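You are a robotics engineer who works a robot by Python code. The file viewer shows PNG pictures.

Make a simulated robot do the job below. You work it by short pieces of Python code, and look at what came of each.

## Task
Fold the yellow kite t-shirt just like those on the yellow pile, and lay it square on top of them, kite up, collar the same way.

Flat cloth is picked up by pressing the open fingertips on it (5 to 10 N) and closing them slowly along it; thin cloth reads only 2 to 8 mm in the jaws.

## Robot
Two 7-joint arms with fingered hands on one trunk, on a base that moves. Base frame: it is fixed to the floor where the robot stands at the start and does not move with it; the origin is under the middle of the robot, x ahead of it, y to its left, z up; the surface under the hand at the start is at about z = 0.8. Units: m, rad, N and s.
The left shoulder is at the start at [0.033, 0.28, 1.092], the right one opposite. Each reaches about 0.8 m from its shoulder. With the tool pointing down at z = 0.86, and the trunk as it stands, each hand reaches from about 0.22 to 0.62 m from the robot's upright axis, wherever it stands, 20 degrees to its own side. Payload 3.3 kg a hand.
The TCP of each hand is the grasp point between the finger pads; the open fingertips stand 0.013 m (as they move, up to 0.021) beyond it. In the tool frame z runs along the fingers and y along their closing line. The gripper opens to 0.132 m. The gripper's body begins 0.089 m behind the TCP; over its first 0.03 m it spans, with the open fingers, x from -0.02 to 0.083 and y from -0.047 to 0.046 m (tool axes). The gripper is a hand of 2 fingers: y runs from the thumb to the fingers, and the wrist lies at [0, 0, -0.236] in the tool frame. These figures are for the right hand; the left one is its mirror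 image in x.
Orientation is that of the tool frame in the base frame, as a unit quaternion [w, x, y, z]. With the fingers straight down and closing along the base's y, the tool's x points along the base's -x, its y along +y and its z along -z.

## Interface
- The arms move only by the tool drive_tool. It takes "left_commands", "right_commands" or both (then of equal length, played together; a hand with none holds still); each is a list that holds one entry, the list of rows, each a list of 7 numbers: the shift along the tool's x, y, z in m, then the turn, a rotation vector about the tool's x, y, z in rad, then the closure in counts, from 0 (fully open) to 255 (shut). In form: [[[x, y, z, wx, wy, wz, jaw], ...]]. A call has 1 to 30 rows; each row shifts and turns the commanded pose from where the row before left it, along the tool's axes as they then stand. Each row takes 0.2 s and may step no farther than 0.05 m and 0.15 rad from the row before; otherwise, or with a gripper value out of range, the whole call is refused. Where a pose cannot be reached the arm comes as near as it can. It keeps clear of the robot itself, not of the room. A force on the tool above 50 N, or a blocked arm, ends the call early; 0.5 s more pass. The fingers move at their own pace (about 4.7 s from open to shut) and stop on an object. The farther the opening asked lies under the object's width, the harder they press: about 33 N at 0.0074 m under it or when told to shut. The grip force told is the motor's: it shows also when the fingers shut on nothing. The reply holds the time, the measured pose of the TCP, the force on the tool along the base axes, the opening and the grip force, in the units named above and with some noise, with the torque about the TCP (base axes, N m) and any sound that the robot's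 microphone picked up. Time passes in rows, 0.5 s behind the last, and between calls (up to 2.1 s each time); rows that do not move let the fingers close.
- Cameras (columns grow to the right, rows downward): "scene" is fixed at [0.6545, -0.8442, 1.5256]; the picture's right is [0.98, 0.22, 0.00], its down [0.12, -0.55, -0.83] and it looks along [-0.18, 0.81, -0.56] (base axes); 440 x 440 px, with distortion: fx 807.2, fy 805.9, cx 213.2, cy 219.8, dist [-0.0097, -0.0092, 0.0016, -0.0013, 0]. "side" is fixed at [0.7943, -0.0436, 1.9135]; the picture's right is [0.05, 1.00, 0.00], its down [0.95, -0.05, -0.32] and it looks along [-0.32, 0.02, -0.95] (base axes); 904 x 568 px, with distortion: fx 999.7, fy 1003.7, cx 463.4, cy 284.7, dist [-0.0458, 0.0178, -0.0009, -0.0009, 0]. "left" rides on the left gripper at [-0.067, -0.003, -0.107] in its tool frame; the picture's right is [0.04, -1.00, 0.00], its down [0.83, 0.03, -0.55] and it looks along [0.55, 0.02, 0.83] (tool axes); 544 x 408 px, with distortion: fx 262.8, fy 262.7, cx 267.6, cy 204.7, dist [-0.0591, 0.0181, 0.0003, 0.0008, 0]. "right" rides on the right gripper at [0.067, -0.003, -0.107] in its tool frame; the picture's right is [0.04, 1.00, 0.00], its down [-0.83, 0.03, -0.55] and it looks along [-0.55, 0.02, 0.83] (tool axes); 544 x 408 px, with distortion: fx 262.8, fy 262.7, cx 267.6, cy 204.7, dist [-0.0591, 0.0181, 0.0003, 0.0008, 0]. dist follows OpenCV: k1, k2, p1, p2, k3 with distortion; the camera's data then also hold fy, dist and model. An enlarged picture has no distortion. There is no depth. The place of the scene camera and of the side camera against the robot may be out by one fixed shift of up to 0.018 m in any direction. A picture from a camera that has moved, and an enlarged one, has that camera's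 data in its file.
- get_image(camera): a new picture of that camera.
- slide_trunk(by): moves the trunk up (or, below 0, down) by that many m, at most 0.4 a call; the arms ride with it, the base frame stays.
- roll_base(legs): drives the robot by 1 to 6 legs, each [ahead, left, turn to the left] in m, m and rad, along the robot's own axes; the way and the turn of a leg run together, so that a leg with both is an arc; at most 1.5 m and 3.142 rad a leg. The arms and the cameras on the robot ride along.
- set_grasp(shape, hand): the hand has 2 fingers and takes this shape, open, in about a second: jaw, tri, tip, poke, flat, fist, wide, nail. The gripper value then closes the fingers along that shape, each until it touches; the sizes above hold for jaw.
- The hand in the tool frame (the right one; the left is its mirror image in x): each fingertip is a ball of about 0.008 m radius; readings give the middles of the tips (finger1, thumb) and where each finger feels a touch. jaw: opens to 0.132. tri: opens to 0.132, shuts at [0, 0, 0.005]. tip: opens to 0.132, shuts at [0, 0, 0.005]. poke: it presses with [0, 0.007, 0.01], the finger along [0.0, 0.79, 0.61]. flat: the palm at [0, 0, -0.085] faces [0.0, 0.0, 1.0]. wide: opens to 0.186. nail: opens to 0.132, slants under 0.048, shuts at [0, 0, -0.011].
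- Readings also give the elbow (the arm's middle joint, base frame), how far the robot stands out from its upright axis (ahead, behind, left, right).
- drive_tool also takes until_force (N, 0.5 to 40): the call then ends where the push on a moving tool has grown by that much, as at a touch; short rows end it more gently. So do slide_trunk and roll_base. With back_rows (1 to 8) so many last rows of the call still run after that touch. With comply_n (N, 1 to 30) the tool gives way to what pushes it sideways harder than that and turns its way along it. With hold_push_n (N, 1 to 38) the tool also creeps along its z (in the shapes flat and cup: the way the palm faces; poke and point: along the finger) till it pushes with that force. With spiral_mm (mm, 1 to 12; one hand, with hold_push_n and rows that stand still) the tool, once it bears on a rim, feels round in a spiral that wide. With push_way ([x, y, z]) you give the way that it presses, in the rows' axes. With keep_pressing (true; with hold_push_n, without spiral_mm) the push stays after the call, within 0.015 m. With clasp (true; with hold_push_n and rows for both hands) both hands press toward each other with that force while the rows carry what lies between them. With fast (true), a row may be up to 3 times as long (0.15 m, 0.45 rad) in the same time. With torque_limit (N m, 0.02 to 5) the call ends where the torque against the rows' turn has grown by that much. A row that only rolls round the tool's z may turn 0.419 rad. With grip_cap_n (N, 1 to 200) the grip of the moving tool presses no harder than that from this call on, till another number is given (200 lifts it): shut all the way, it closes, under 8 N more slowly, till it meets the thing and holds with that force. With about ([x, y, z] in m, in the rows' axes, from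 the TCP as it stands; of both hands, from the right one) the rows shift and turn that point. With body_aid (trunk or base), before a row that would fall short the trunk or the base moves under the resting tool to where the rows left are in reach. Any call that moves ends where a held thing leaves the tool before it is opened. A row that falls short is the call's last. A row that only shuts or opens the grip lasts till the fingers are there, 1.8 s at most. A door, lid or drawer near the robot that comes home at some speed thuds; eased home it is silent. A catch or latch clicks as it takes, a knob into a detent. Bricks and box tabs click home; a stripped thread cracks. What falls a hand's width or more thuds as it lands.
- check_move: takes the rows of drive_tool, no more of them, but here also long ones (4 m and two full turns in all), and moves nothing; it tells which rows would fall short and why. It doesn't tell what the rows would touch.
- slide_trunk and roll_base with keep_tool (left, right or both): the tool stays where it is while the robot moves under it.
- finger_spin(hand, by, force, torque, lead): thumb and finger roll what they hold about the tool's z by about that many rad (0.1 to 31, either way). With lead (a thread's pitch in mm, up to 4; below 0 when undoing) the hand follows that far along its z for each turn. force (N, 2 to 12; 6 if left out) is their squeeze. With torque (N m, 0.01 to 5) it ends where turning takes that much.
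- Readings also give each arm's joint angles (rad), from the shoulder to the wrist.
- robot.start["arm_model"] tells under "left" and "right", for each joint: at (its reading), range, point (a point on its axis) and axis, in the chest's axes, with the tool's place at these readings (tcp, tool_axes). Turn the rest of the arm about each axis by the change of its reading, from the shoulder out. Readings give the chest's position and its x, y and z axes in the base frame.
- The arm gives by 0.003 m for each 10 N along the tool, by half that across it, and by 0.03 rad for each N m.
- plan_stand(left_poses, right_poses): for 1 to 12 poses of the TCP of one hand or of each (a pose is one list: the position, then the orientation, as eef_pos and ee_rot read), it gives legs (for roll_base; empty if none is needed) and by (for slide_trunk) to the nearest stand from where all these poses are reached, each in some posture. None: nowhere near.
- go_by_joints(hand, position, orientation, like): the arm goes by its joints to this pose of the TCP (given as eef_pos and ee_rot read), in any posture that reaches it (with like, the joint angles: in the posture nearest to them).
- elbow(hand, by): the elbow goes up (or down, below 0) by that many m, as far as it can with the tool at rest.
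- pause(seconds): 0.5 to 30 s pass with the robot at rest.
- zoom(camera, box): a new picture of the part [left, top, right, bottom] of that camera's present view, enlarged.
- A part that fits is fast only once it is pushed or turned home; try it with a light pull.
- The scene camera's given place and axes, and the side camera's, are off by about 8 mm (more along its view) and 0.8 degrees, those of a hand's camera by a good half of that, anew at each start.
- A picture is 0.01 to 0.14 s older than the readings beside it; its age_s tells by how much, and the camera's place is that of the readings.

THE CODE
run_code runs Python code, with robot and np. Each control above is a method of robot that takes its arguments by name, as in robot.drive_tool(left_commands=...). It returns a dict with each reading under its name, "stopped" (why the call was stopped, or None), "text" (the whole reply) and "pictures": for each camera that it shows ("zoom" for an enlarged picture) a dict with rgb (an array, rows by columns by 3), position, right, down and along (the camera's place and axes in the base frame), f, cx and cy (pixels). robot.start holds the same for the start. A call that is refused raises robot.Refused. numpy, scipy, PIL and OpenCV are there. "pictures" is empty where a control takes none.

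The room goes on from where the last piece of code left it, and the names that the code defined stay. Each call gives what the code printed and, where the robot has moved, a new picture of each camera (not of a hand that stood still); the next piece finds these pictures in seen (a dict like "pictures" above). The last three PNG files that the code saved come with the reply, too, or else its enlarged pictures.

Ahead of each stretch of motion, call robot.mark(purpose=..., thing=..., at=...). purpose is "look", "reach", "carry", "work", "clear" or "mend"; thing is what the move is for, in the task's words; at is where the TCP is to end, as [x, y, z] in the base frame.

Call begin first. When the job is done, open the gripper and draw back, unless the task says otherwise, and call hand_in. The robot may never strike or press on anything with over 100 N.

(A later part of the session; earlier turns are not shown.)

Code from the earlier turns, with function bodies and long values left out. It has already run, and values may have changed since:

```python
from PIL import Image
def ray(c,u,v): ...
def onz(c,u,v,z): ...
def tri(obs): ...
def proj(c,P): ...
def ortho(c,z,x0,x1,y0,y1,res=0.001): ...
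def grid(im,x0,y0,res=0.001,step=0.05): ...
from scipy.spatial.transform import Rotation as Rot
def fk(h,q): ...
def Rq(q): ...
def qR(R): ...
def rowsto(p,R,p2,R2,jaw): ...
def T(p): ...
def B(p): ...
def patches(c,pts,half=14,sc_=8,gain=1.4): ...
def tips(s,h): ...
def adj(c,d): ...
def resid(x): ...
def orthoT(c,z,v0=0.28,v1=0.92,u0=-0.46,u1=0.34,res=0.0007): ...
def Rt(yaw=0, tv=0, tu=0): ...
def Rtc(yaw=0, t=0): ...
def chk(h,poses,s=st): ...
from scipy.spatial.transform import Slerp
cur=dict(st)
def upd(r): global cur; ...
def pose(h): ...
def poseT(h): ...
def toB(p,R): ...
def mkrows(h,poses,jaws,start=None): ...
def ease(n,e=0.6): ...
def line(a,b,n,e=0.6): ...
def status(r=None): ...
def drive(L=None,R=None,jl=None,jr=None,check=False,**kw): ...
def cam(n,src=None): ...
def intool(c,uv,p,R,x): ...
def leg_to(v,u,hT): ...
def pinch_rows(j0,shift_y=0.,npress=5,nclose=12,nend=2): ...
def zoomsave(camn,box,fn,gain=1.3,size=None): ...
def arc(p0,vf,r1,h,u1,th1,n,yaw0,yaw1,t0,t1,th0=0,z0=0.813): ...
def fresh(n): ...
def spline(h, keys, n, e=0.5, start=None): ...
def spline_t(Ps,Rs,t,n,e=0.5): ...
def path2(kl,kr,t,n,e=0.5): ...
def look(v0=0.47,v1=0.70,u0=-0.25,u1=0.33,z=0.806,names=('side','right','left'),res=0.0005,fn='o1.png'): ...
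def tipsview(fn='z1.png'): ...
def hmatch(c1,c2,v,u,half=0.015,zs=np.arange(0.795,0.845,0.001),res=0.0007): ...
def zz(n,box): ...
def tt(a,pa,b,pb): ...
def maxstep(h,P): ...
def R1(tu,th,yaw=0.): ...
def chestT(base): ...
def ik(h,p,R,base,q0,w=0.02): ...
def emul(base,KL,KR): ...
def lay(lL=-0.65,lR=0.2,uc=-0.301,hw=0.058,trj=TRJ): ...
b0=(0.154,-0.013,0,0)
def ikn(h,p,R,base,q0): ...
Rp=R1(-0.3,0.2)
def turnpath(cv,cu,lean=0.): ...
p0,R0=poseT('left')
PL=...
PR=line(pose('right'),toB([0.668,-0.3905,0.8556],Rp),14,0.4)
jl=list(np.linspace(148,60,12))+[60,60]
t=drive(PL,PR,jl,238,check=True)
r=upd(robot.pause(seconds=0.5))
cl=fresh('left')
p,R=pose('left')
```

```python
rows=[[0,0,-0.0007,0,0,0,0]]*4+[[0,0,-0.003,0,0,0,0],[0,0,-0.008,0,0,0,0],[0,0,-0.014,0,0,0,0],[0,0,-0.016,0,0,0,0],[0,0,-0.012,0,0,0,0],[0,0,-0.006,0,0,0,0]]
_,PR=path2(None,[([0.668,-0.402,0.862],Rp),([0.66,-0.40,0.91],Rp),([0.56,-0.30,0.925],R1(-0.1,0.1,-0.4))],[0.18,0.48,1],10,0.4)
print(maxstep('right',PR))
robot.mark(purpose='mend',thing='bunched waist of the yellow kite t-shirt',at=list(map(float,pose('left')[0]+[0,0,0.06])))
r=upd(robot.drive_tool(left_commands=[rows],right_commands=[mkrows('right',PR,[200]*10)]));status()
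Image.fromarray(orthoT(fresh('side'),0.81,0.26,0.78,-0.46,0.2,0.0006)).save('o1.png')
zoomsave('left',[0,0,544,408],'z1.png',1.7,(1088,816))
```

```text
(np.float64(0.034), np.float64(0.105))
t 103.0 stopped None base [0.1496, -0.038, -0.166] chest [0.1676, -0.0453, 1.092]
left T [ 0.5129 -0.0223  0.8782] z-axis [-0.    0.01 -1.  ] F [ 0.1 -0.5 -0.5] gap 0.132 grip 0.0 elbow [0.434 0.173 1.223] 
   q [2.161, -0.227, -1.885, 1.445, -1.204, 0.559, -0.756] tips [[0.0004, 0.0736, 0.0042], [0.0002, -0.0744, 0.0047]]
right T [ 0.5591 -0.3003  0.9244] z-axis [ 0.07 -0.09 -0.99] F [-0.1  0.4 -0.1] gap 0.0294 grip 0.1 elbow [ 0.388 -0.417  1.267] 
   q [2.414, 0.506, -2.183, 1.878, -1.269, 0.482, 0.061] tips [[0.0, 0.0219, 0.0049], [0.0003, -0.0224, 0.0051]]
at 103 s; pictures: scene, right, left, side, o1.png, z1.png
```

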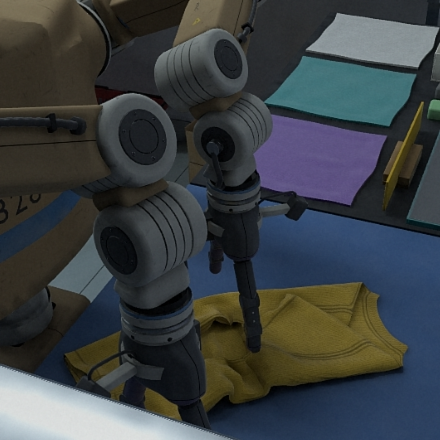

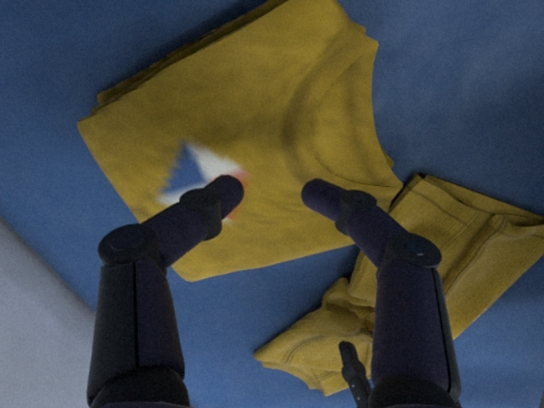

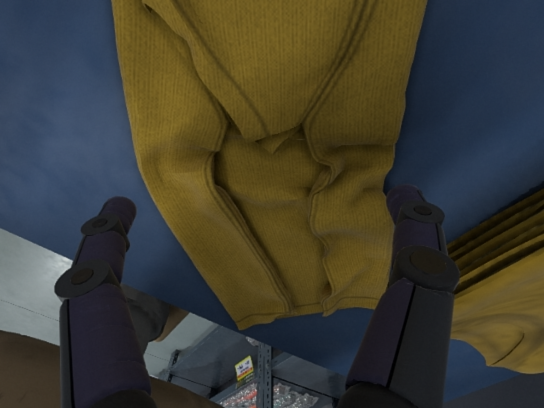

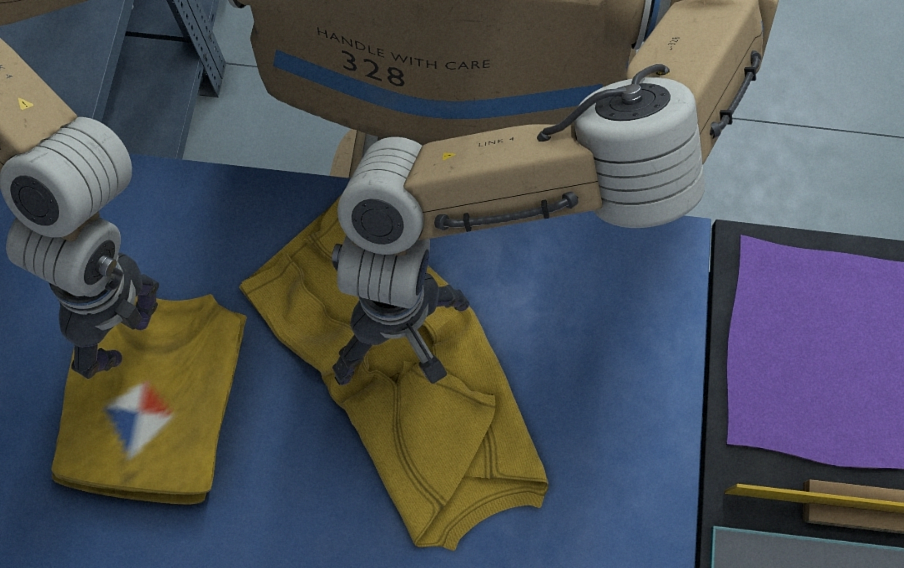

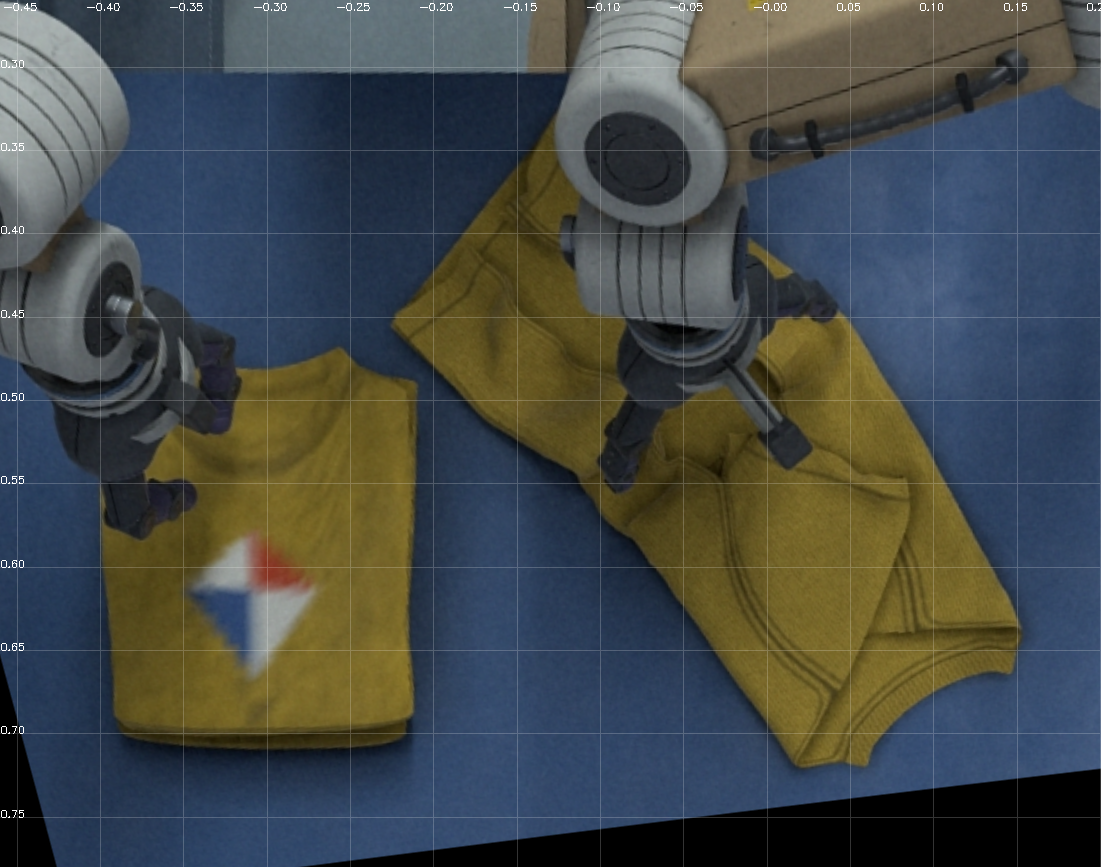

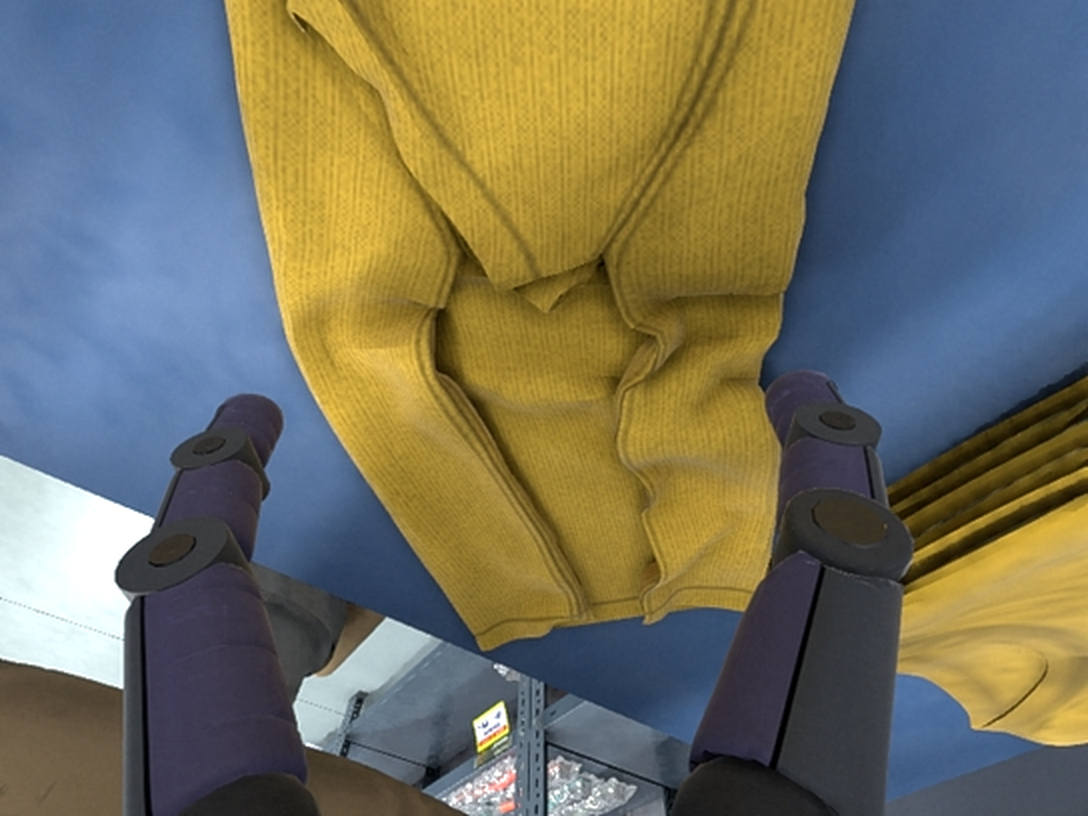

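```python
La=([0.6645,0.0206,0.8165],R1(-0.55,0.05,0.45));Ra=([0.444,-0.176,0.817],R1(0.15,0,0.3))
Lb=([0.676,-0.092,0.8162],R1(-0.64,0.08,0.25));Rb=([0.347,-0.168,0.8188],R1(0.3,-0.3,0.25))
print(np.linalg.norm(np.array(Lb[0])-Rb[0]))
PL,PR=path2([([0.60,0.01,0.885],R1(-0.3,0.03,-0.1)),([0.662,0.022,0.86],R1(-0.55,0.05,0.42)),([0.6645,0.0206,0.835],La[1]),La],
            [([0.50,-0.24,0.92],R1(0,0.05,-0.1)),([0.446,-0.18,0.885],R1(0.13,0,0.27)),([0.444,-0.176,0.84],Ra[1]),Ra],[0.35,0.7,0.87,1],24,0.3)
QL,QR=line(PL[-1],toB(*Lb),5),line(PR[-1],toB(*Rb),5)
print(maxstep('left',PL),maxstep('right',PR))
t=drive(PL+QL,PR+QR,255,255,check=True)
```

```text
0.33767404401286166
(np.float64(0.012), np.float64(0.108)) (np.float64(0.015), np.float64(0.055))
every row is in reach
left fingertips at the last pose, as now bent (base frame): [[0.579, -0.211, 0.807], [0.726, -0.198, 0.819]]
right fingertips at the last pose, as now bent (base frame): [[0.292, -0.222, 0.82], [0.335, -0.218, 0.807]]
at 103 s; pictures: scene, side
```

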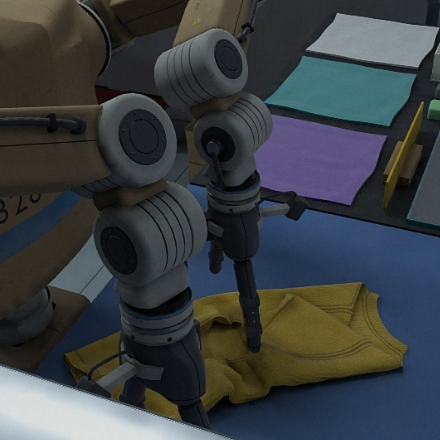

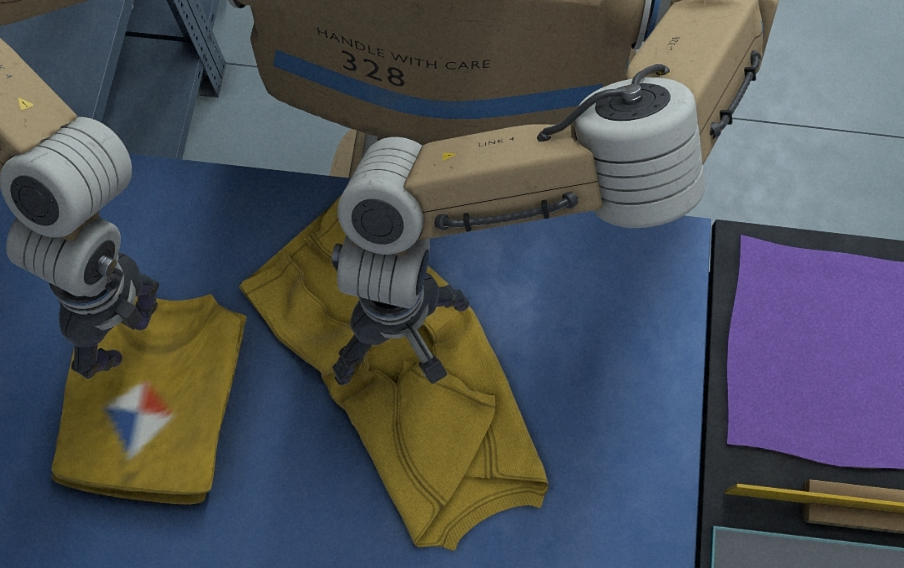

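```python
PL,PR=path2([([0.60,0.01,0.885],R1(-0.3,0.03,-0.1)),([0.662,0.022,0.862],R1(-0.55,0.05,0.42)),([0.6645,0.0206,0.84],La[1]),La],
            [([0.50,-0.24,0.92],R1(0,0.05,-0.1)),([0.446,-0.18,0.885],R1(0.13,0,0.27)),([0.444,-0.176,0.845],Ra[1]),Ra],[0.35,0.7,0.88,1],27,0.2)
robot.mark(purpose='mend',thing='slack right edge of the yellow kite t-shirt',at=list(map(float,PL[-1][0])))
r=drive(PL,PR,255,255);status()
QL,QR=[],[]
sL=Slerp([0,1],Rot.from_matrix([La[1],Lb[1]]));sR=Slerp([0,1],Rot.from_matrix([Ra[1],Rb[1]]))
M0,M1=(np.array(La[0])+Ra[0])/2,(np.array(Lb[0])+Rb[0])/2
for s in ease(18,0.5):
    a=np.clip(s/0.4,0,1);a=a*a*(3-2*a);b=np.clip((s-0.15)/0.85,0,1)
    Ln=0.2955+(0.337-0.2955)*a;an=np.radians(41.7+(13-41.7)*b);M=M0+(M1-M0)*b;e=np.array([np.cos(an),np.sin(an),0])
    pl_,pr_=M+e*Ln/2,M-e*Ln/2;pl_[2]=La[0][2]+(Lb[0][2]-La[0][2])*b;pr_[2]=Ra[0][2]+(Rb[0][2]-Ra[0][2])*b
    QL.append(toB(pl_,sL(b).as_matrix()));QR.append(toB(pr_,sR(b).as_matrix()))
t=drive(QL,QR,255,255,check=True)
if 'short' not in t and r['stopped'] is None and r['left_finger_gap']<0.006 and r['right_finger_gap']<0.006 and max(r['left_contact_force'][2],r['right_contact_force'][2])<9:
    robot.mark(purpose='mend',thing='slack right edge of the yellow kite t-shirt',at=list(map(float,QL[-1][0])))
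    r=drive(QL,QR,255,255);status()
Image.fromarray(orthoT(fresh('side'),0.81,0.26,0.78,-0.46,0.2,0.0006)).save('o1.png')
```

```text
t 109.6 stopped None base [0.1496, -0.038, -0.166] chest [0.168, -0.044, 1.092]
left T [0.6644 0.021  0.8167] z-axis [ 0.27 -0.47 -0.84] F [-0.3  0.1  1. ] gap 0.0073 grip 0.1 elbow [0.472 0.335 1.101] 
   q [1.682, 0.344, -1.721, 1.503, -0.866, -0.019, 0.038] tips [[0.0001, 0.0, 0.0047], [0.0004, -0.0221, 0.0046]]
right T [ 0.4439 -0.1761  0.8164] z-axis [-0.04  0.15 -0.99] F [0.5 0.2 2.3] gap 0.0 grip 33.3 elbow [ 0.434 -0.404  1.206] 
   q [2.119, 0.463, -2.059, 2.3, -0.944, 0.162, -0.079] tips [[0.0002, 0.0065, 0.0041], [0.0005, -0.002, 0.0029]]
every row is in reach
left fingertips at the last pose, as now bent (base frame): [[0.652, -0.205, 0.813], [0.673, -0.203, 0.814]]
right fingertips at the last pose, as now bent (base frame): [[0.307, -0.222, 0.817], [0.316, -0.222, 0.815]]
at 110 s; pictures: scene, right, left, side, o1.png
```

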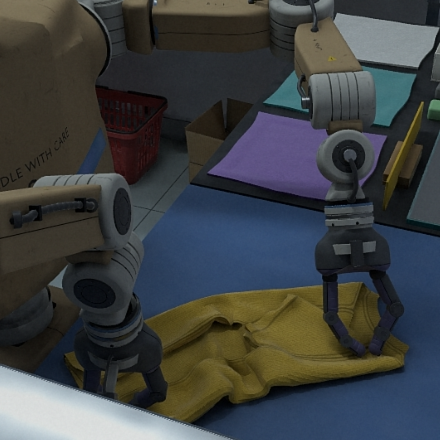

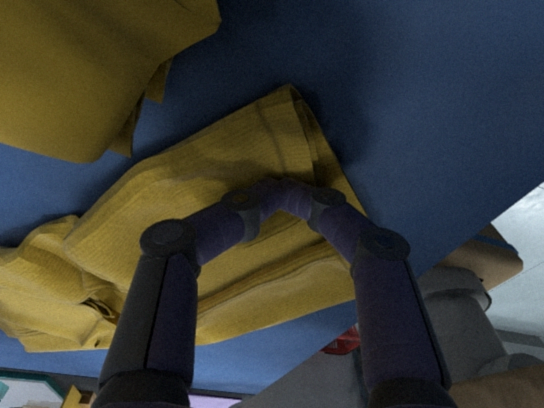

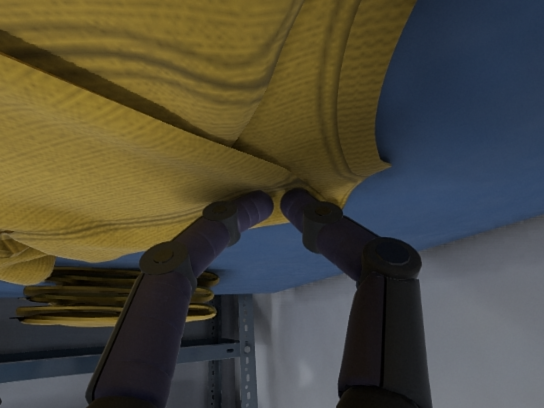

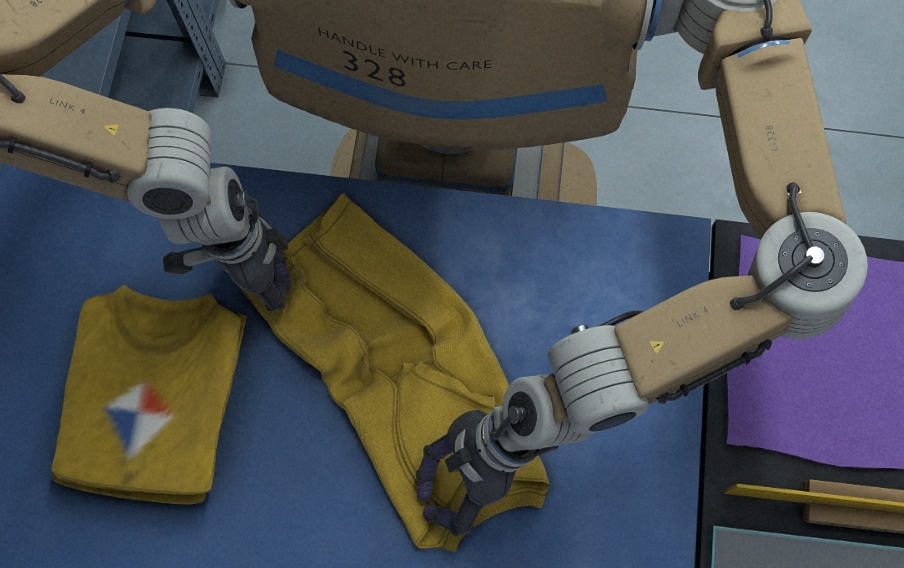

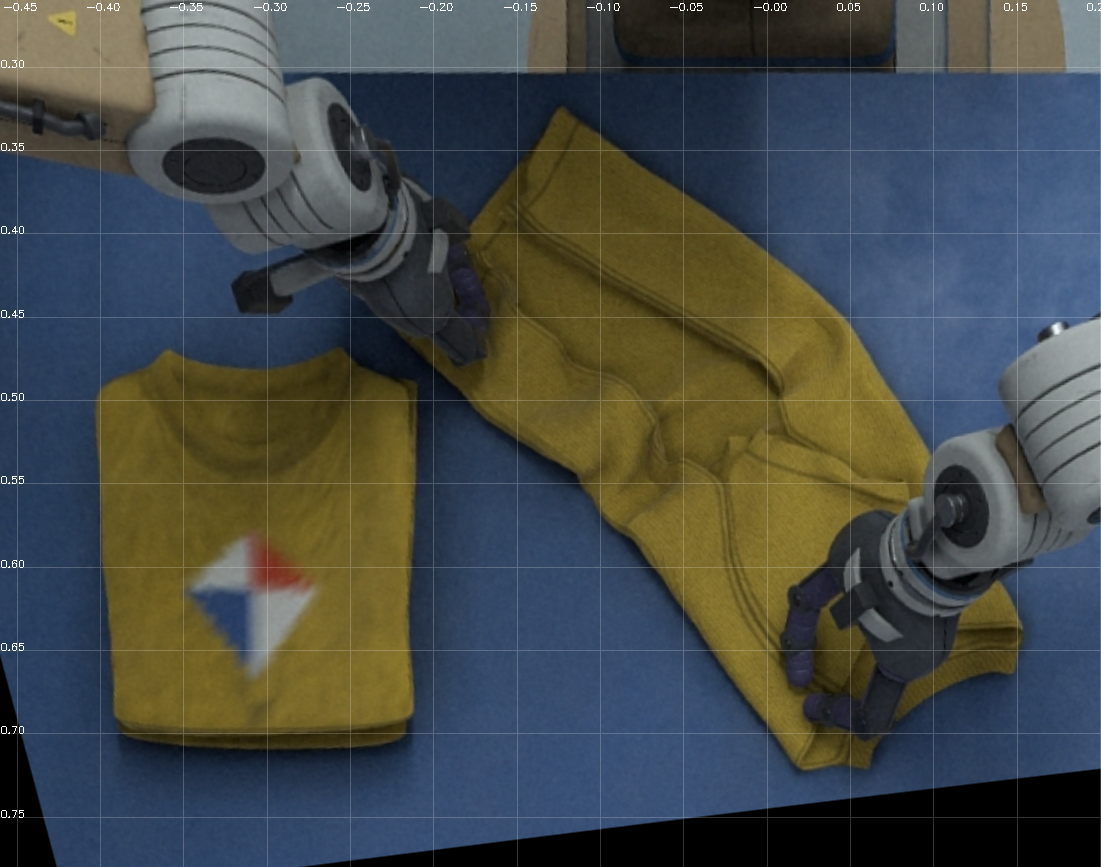

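```python
QL=[(p-np.array([0,0,0.0012]),R) for p,R in QL]
robot.mark(purpose='mend',thing='slack right edge of the yellow kite t-shirt',at=list(map(float,QL[-1][0])))
r=drive(QL,QR,255,255);status()
Image.fromarray(orthoT(fresh('side'),0.81,0.24,0.78,-0.46,0.2,0.0006)).save('o1.png')
```

```text
t 113.9 stopped None base [0.1496, -0.038, -0.166] chest [0.1677, -0.0447, 1.0921]
left T [ 0.6768 -0.0922  0.8162] z-axis [ 0.22 -0.58 -0.79] F [-0.3  0.5  3.4] gap 0.0 grip 33.3 elbow [0.481 0.241 1.088] 
   q [1.637, 0.019, -1.738, 1.103, -0.756, 0.133, -0.178] tips [[-0.0001, 0.0046, 0.0057], [-0.0005, -0.0045, 0.0053]]
right T [ 0.3479 -0.1683  0.8189] z-axis [-0.35  0.29 -0.89] F [ 0.7 -0.4  0. ] gap 0.0 grip 32.9 elbow [ 0.426 -0.445  1.173] 
   q [2.018, 0.621, -2.054, 2.41, -0.815, 0.33, 0.009] tips [[0.0002, 0.0065, 0.0041], [0.0005, -0.002, 0.0029]]
at 114 s; pictures: scene, right, left, side, o1.png
```

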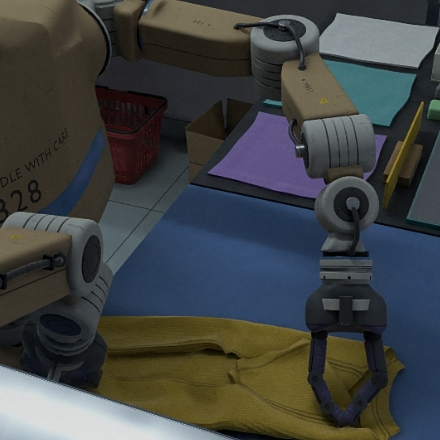

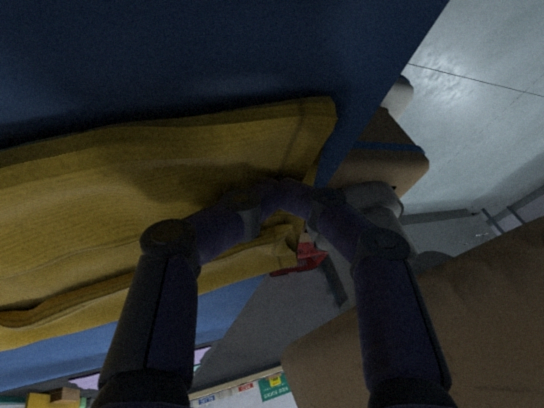

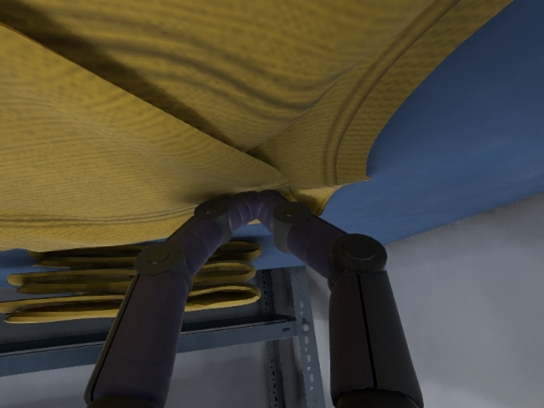

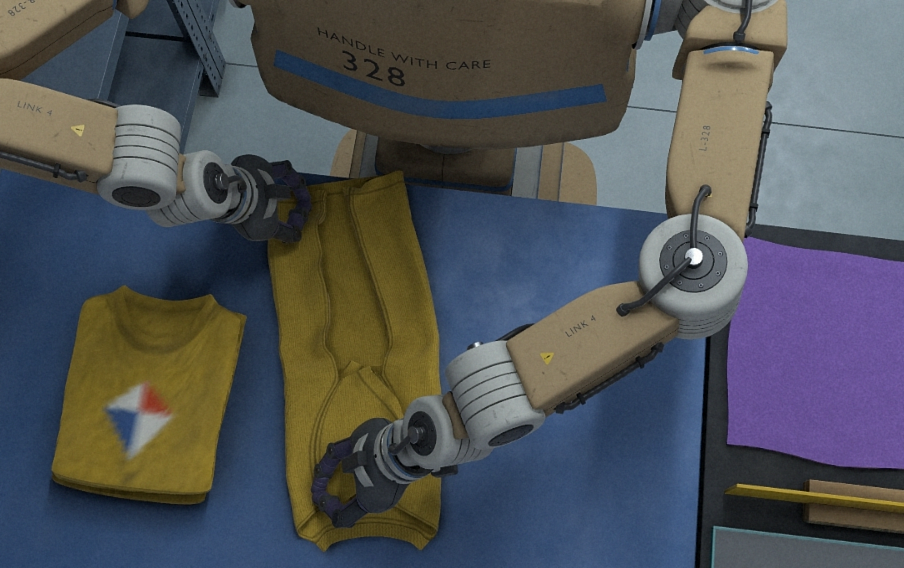

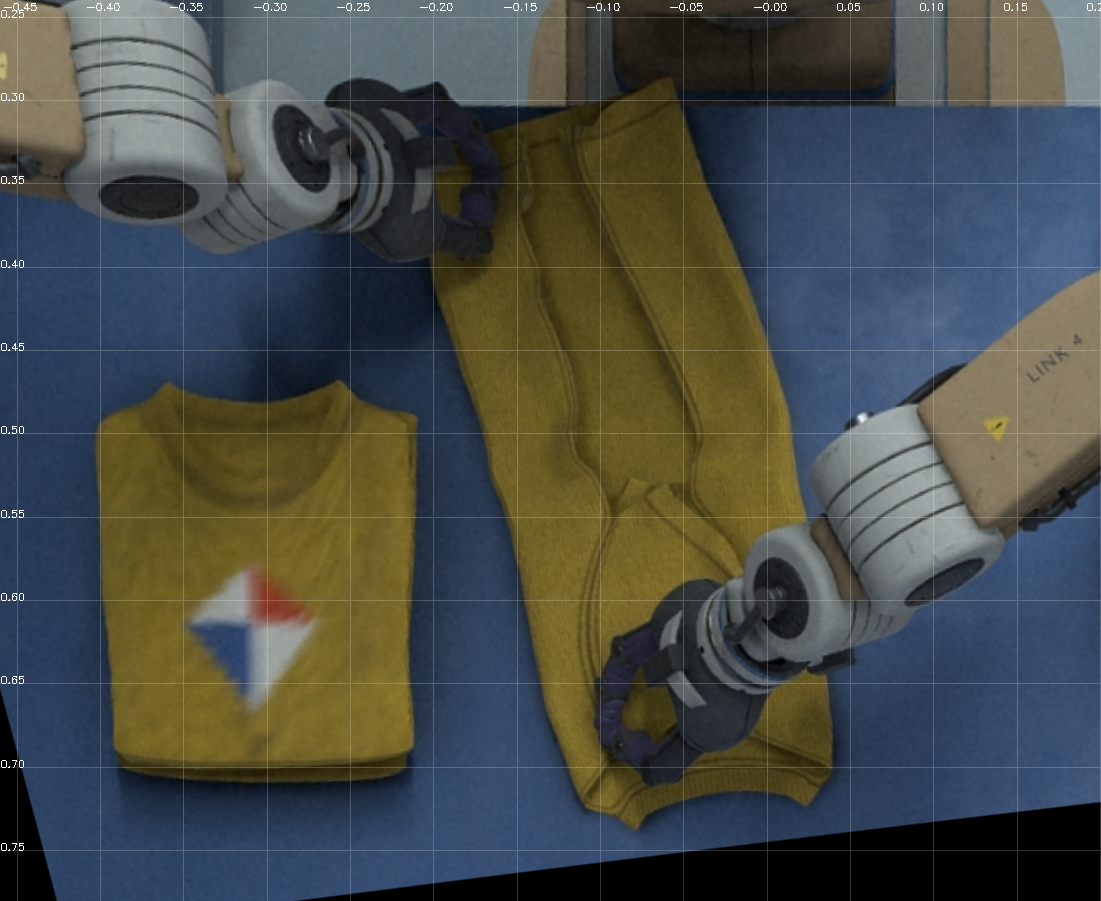

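```python
cs=fresh('side')
Image.fromarray(orthoT(cs,0.806,0.58,0.78,-0.17,0.08,0.00025)).save('o1.png')
mid=np.array([0.731,-0.0265,0]);ya=0.135;ea=np.array([np.cos(ya),np.sin(ya),0]);el=np.array([-np.sin(ya),np.cos(ya),0])
gl,gr=mid-0.05*ea+0.05*el,mid-0.05*ea-0.05*el;print(gl,gr)
for lr,yr in ((0.12,0.135),(0.25,0.135),(0.2,0.0),(0.3,0.05)):
    for dv in (0,-0.012):
        print(lr,yr,dv,emul(b0,[(gl+[dv,0,0.86],R1(-0.66,0,ya)),(gl+[dv,0,0.811],R1(-0.66,0,ya))],[(gr+[dv-0.1,-0.03,0.88],R1(lr,0,yr)),(gr+[dv,0,0.85],R1(lr,0,yr)),(gr+[dv,0,0.813],R1(lr,0,yr))]))
```

```text
[0.6747 0.0163 0.    ] [ 0.6882 -0.0828  0.    ]
Traceback (most recent call last):
  File "code58", line 8, in <module>
    print(lr,yr,dv,emul(b0,[(gl+[dv,0,0.86],R1(-0.66,0,ya)),(gl+[dv,0,0.811],R1(-0.66,0,ya))],[(gr+[dv-0.1,-0.03,0.88],R1(lr,0,yr)),(gr+[dv,0,0.85],R1(lr,0,yr)),(gr+[dv,0,0.813],R1(lr,0,yr))]))
                   ~~~~^^^^^^^^^^^^^^^^^^^^^^^^^^^^^^^^^^^^^^^^^^^^^^^^^^^^^^^^^^^^^^^^^^^^^^^^^^^^^^^^^^^^^^^^^^^^^^^^^^^^^^^^^^^^^^^^^^^^^^^^^^^^^^^^^^^^^^^^^^^^^^^^^^^^^^^^^^^^^^^^^^^^^^^^^
  File "code44", line 15, in emul
    t=robot.check_move(left_commands=[mkrows('left',f(KL),[255]*len(KL))],right_commands=[mkrows('right',f(KR),[255]*len(KR))])['text']
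      ~~~~~~~~~~~~~~~~^^^^^^^^^^^^^^^^^^^^^^^^^^^^^^^^^^^^^^^^^^^^^^^^^^^^^^^^^^^^^^^^^^^^^^^^^^^^^^^^^^^^^^^^^^^^^^^^^^^^^^^^^
Refused: give rows for one hand, or as many for the one as for the other
at 114 s; pictures: o1.png
```

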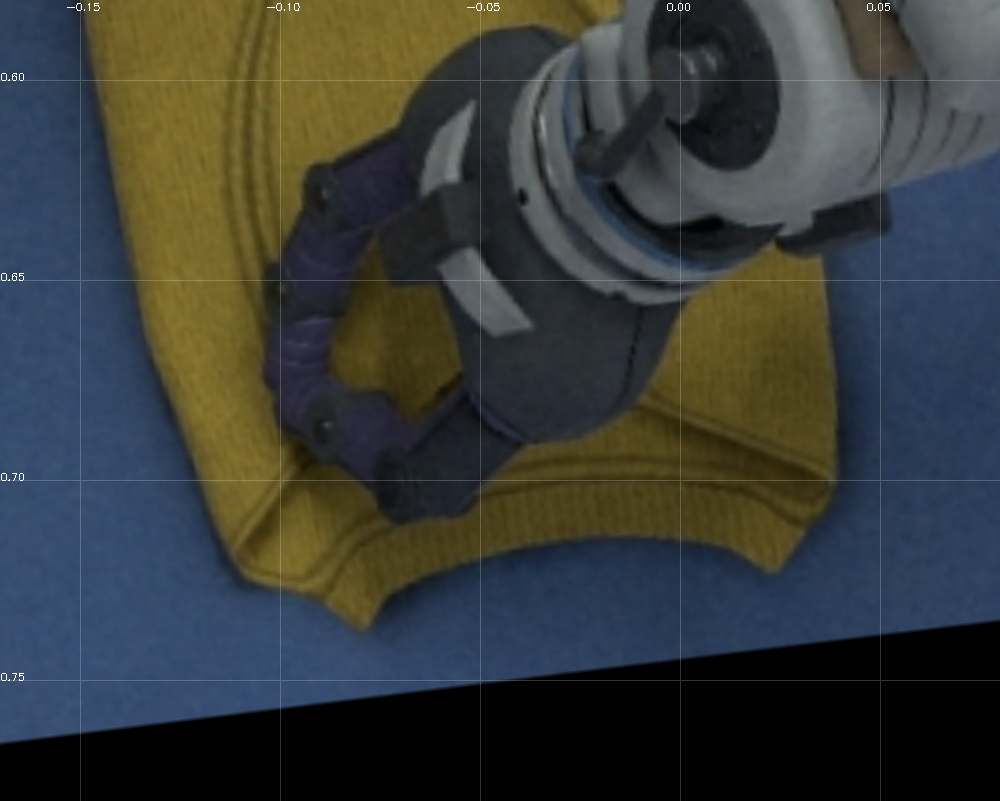

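```python
gl,gr=mid-0.05*ea+0.056*el,mid-0.05*ea-0.054*el;print(gl,gr)
for lr,yr in ((0.12,0.135),(0.25,0.135),(0.2,0.0),(0.3,0.05)):
    for dv in (0,-0.012):
        print(lr,yr,dv,emul(b0,[(gl+[dv,-0.02,0.86],R1(-0.66,0,ya)),(gl+[dv,0,0.85],R1(-0.66,0,ya)),(gl+[dv,0,0.811],R1(-0.66,0,ya))],[(gr+[dv-0.1,-0.03,0.88],R1(lr,0,yr)),(gr+[dv,0,0.85],R1(lr,0,yr)),(gr+[dv,0,0.813],R1(lr,0,yr))]))
```

```text
[0.6739 0.0223 0.    ] [ 0.6887 -0.0867  0.    ]
0.12 0.135 0 ['right hand would fall short: row 2, 3 (row 2: joint 3 at its end (1 is at the shoulder); short by 0.005 m and 0.0 rad; another posture of the arm reaches the last pose; with body_aid the robot looks for a place from which the rows are in reach)']
0.12 0.135 -0.012 ['every row is in reach']
0.25 0.135 0 ['every row is in reach']
0.25 0.135 -0.012 ['every row is in reach']
0.2 0.0 0 ['every row is in reach']
0.2 0.0 -0.012 ['every row is in reach']
0.3 0.05 0 ['every row is in reach']
0.3 0.05 -0.012 ['every row is in reach']
at 114 s; pictures: scene, side
```

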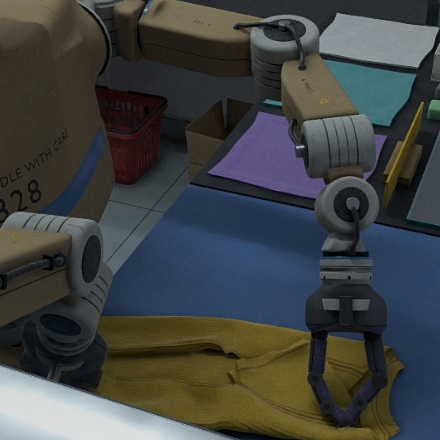

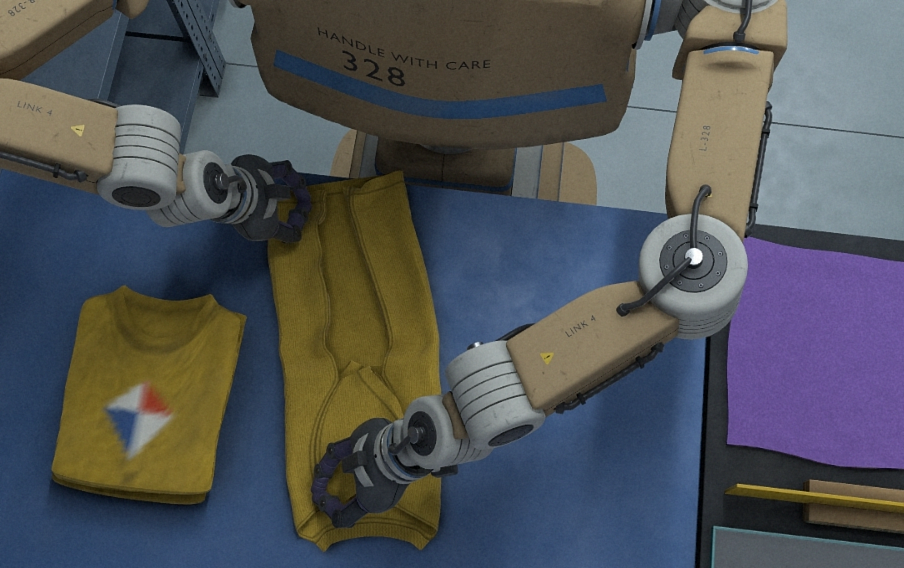

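```python
RL,RR=R1(-0.66,0,ya),R1(0.22,0,0.11)
g0=mid-0.05*ea+0.032*el
PL,PR=path2([([0.676,-0.088,0.848],R1(-0.64,0.08,0.25)),([0.676,-0.04,0.866],R1(-0.65,0.05,0.2)),(g0+[0,0,0.862],RL),(g0+[0,0,0.846],RL)],
            [([0.36,-0.168,0.858],R1(0.3,-0.25,0.25)),([0.50,-0.135,0.885],R1(0.26,-0.05,0.18)),(gr+[-0.015,-0.004,0.868],RR),(gr+[0,0,0.846],RR)],[0.18,0.48,0.83,1],17,0.3)
print(maxstep('left',PL),maxstep('right',PR))
t=drive(PL,PR,187,187,check=True)
if 'short' not in t:
    robot.mark(purpose='reach',thing='shoulders of the yellow kite t-shirt',at=list(map(float,PL[-1][0])))
    r=drive(PL,PR,[255]*3+[187]*14,[255]*3+[187]*14);status()
    Image.fromarray(orthoT(fresh('side'),0.808,0.52,0.78,-0.19,0.09,0.00028)).save('o1.png')
    zoomsave('scene',[260,290,430,440],'z1.png',1.7,(900,900));tipsview('z2.png')
```

```text
(np.float64(0.014), np.float64(0.016)) (np.float64(0.043), np.float64(0.051))
every row is in reach
left fingertips at the last pose, as now bent (base frame): [[0.662, -0.116, 0.84], [0.671, -0.115, 0.841]]
right fingertips at the last pose, as now bent (base frame): [[0.658, -0.196, 0.842], [0.667, -0.196, 0.843]]
t 118.5 stopped None base [0.1496, -0.038, -0.166] chest [0.1691, -0.0435, 1.0922]
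left T [ 0.6778 -0.0008  0.8453] z-axis [ 0.08 -0.61 -0.79] F [-0.3 -0.1 -0.3] gap 0.0347 grip 0.1 elbow [0.478 0.308 1.109] 
   q [1.709, 0.246, -1.733, 1.15, -0.848, 0.419, -0.361] tips [[0.0001, 0.0247, 0.0048], [0.0003, -0.0263, 0.0048]]
right T [ 0.6877 -0.0844  0.8459] z-axis [-0.03  0.22 -0.98] F [ 0.1  0.3 -0.1] gap 0.0356 grip 0.1 elbow [ 0.464 -0.225  1.156] 
   q [1.939, -0.183, -2.419, 0.716, -0.834, 0.986, -0.48] tips [[0.0001, 0.0253, 0.0056], [-0.0004, -0.0259, 0.0034]]
at 119 s; pictures: scene, right, left, side, o1.png, z1.png, z2.png
```

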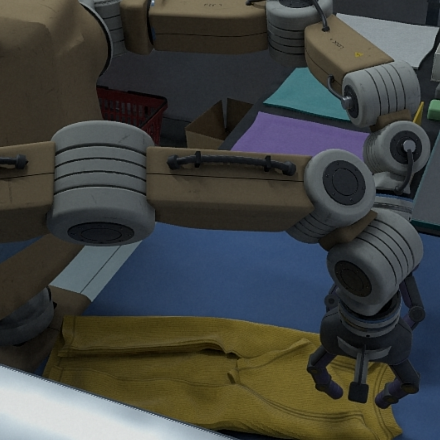

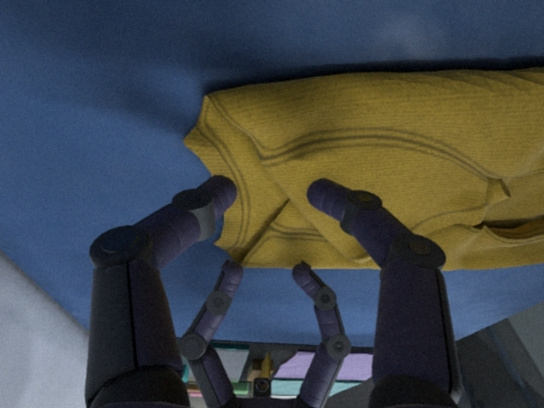

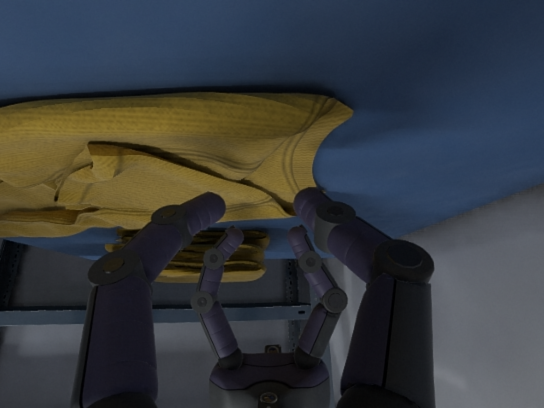

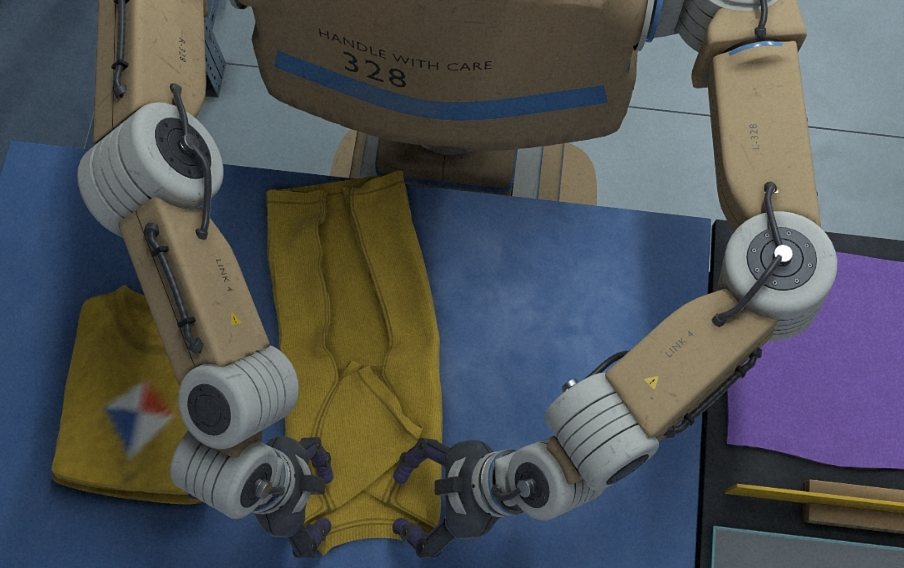

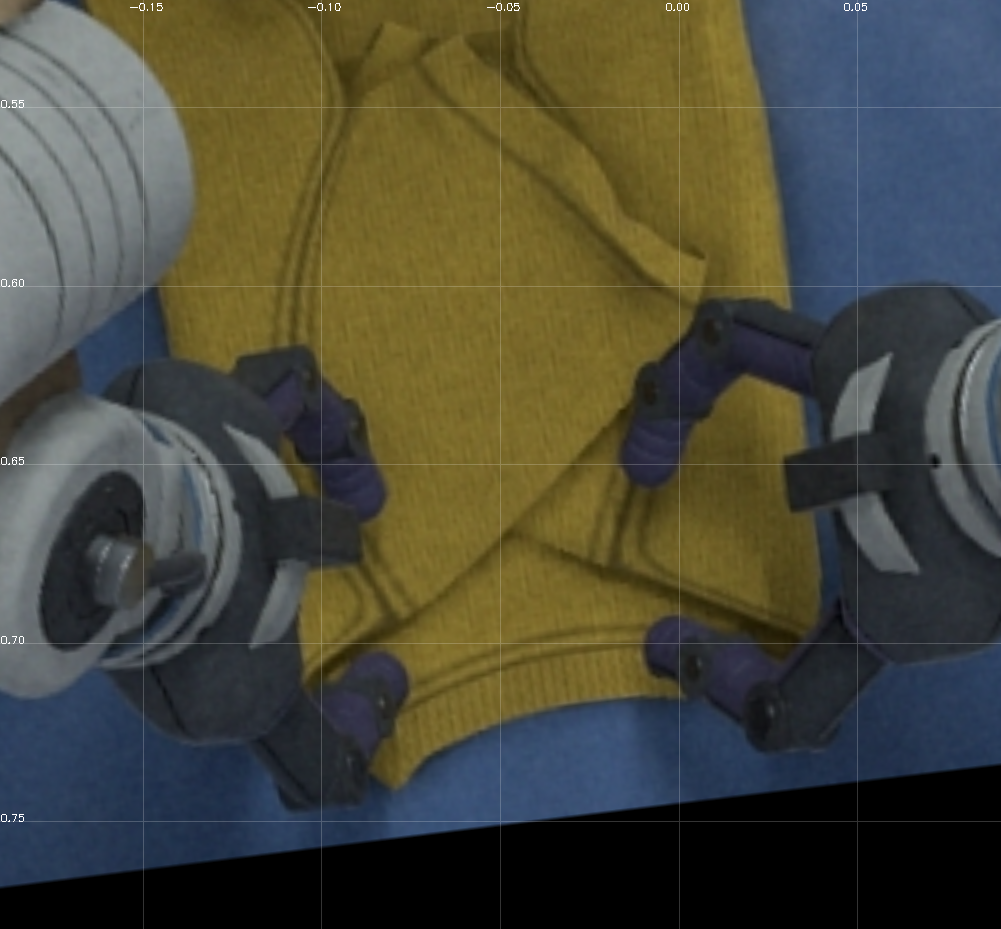

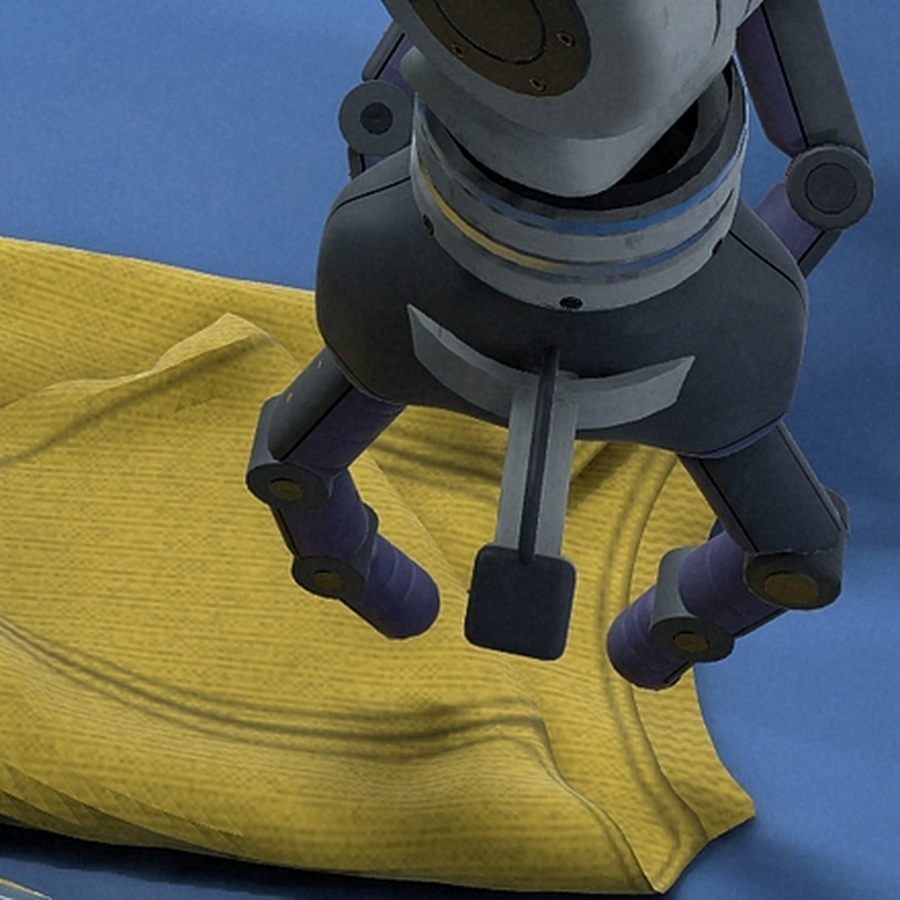

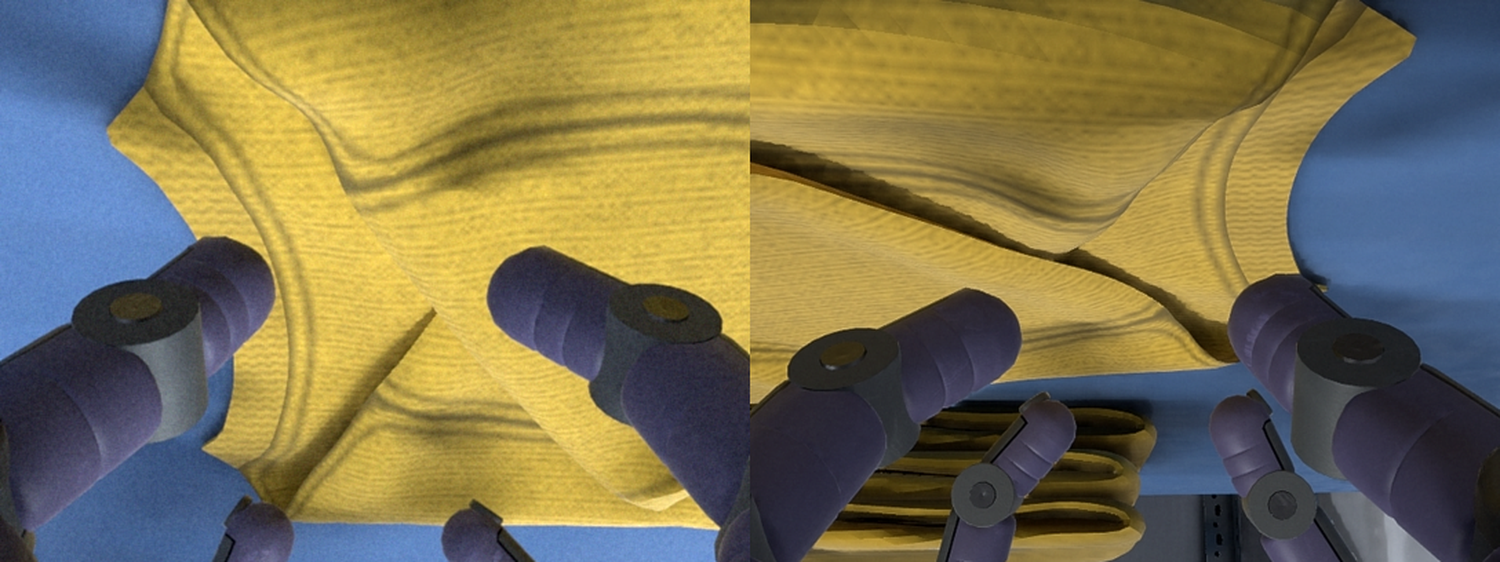

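```python
RLs=Rot.from_rotvec(-0.15*el).as_matrix()@RL
g1=mid-0.05*ea+0.058*el
PL,PR=path2([(g0+[0,0,0.834],RLs),(g0+[0,0,0.8226],RLs),((g0+g1)/2+[0,0,0.8226],RLs),(g1+[0,0,0.8226],RLs)],
            [(gr+[0,0,0.826],RR),(gr+[0,0,0.8187],RR),(gr+[0,0,0.8187],RR),(gr+[0,0,0.8187],RR)],[0.2,0.42,0.72,1],12,0.3)
t=drive(PL,PR,186,186,check=True)
if 'short' not in t:
    robot.mark(purpose='work',thing='left shoulder fold of the yellow kite t-shirt',at=list(map(float,PL[-1][0])))
    r=drive(PL,PR,185,185);status()
    Image.fromarray(orthoT(fresh('side'),0.808,0.52,0.78,-0.19,0.09,0.00028)).save('o1.png');tipsview('z2.png')
```

```text
every row is in reach
left fingertips at the last pose, as now bent (base frame): [[0.643, -0.089, 0.815], [0.694, -0.091, 0.823]]
right fingertips at the last pose, as now bent (base frame): [[0.64, -0.197, 0.814], [0.691, -0.2, 0.815]]
t 121.3 stopped None base [0.1496, -0.038, -0.166] chest [0.1691, -0.0432, 1.0926]
left T [0.6732 0.0245 0.8229] z-axis [ 0.2  -0.59 -0.78] F [ 0.1 -0.3  0.3] gap 0.0363 grip 0.0 elbow [0.469 0.351 1.098] 
   q [1.674, 0.398, -1.763, 1.419, -0.73, 0.183, -0.38] tips [[-0.0003, 0.0264, 0.0049], [-0.0002, -0.0274, 0.0048]]
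right T [ 0.6887 -0.0875  0.8194] z-axis [-0.02  0.22 -0.98] F [ 0.2 -0.1  0.2] gap 0.0366 grip 0.1 elbow [ 0.468 -0.227  1.141] 
   q [1.881, -0.176, -2.421, 0.709, -0.81, 0.941, -0.482] tips [[0.0004, 0.0261, 0.0049], [-0.0004, -0.0259, 0.0034]]
at 121 s; pictures: scene, right, left, side, o1.png, z2.png
```

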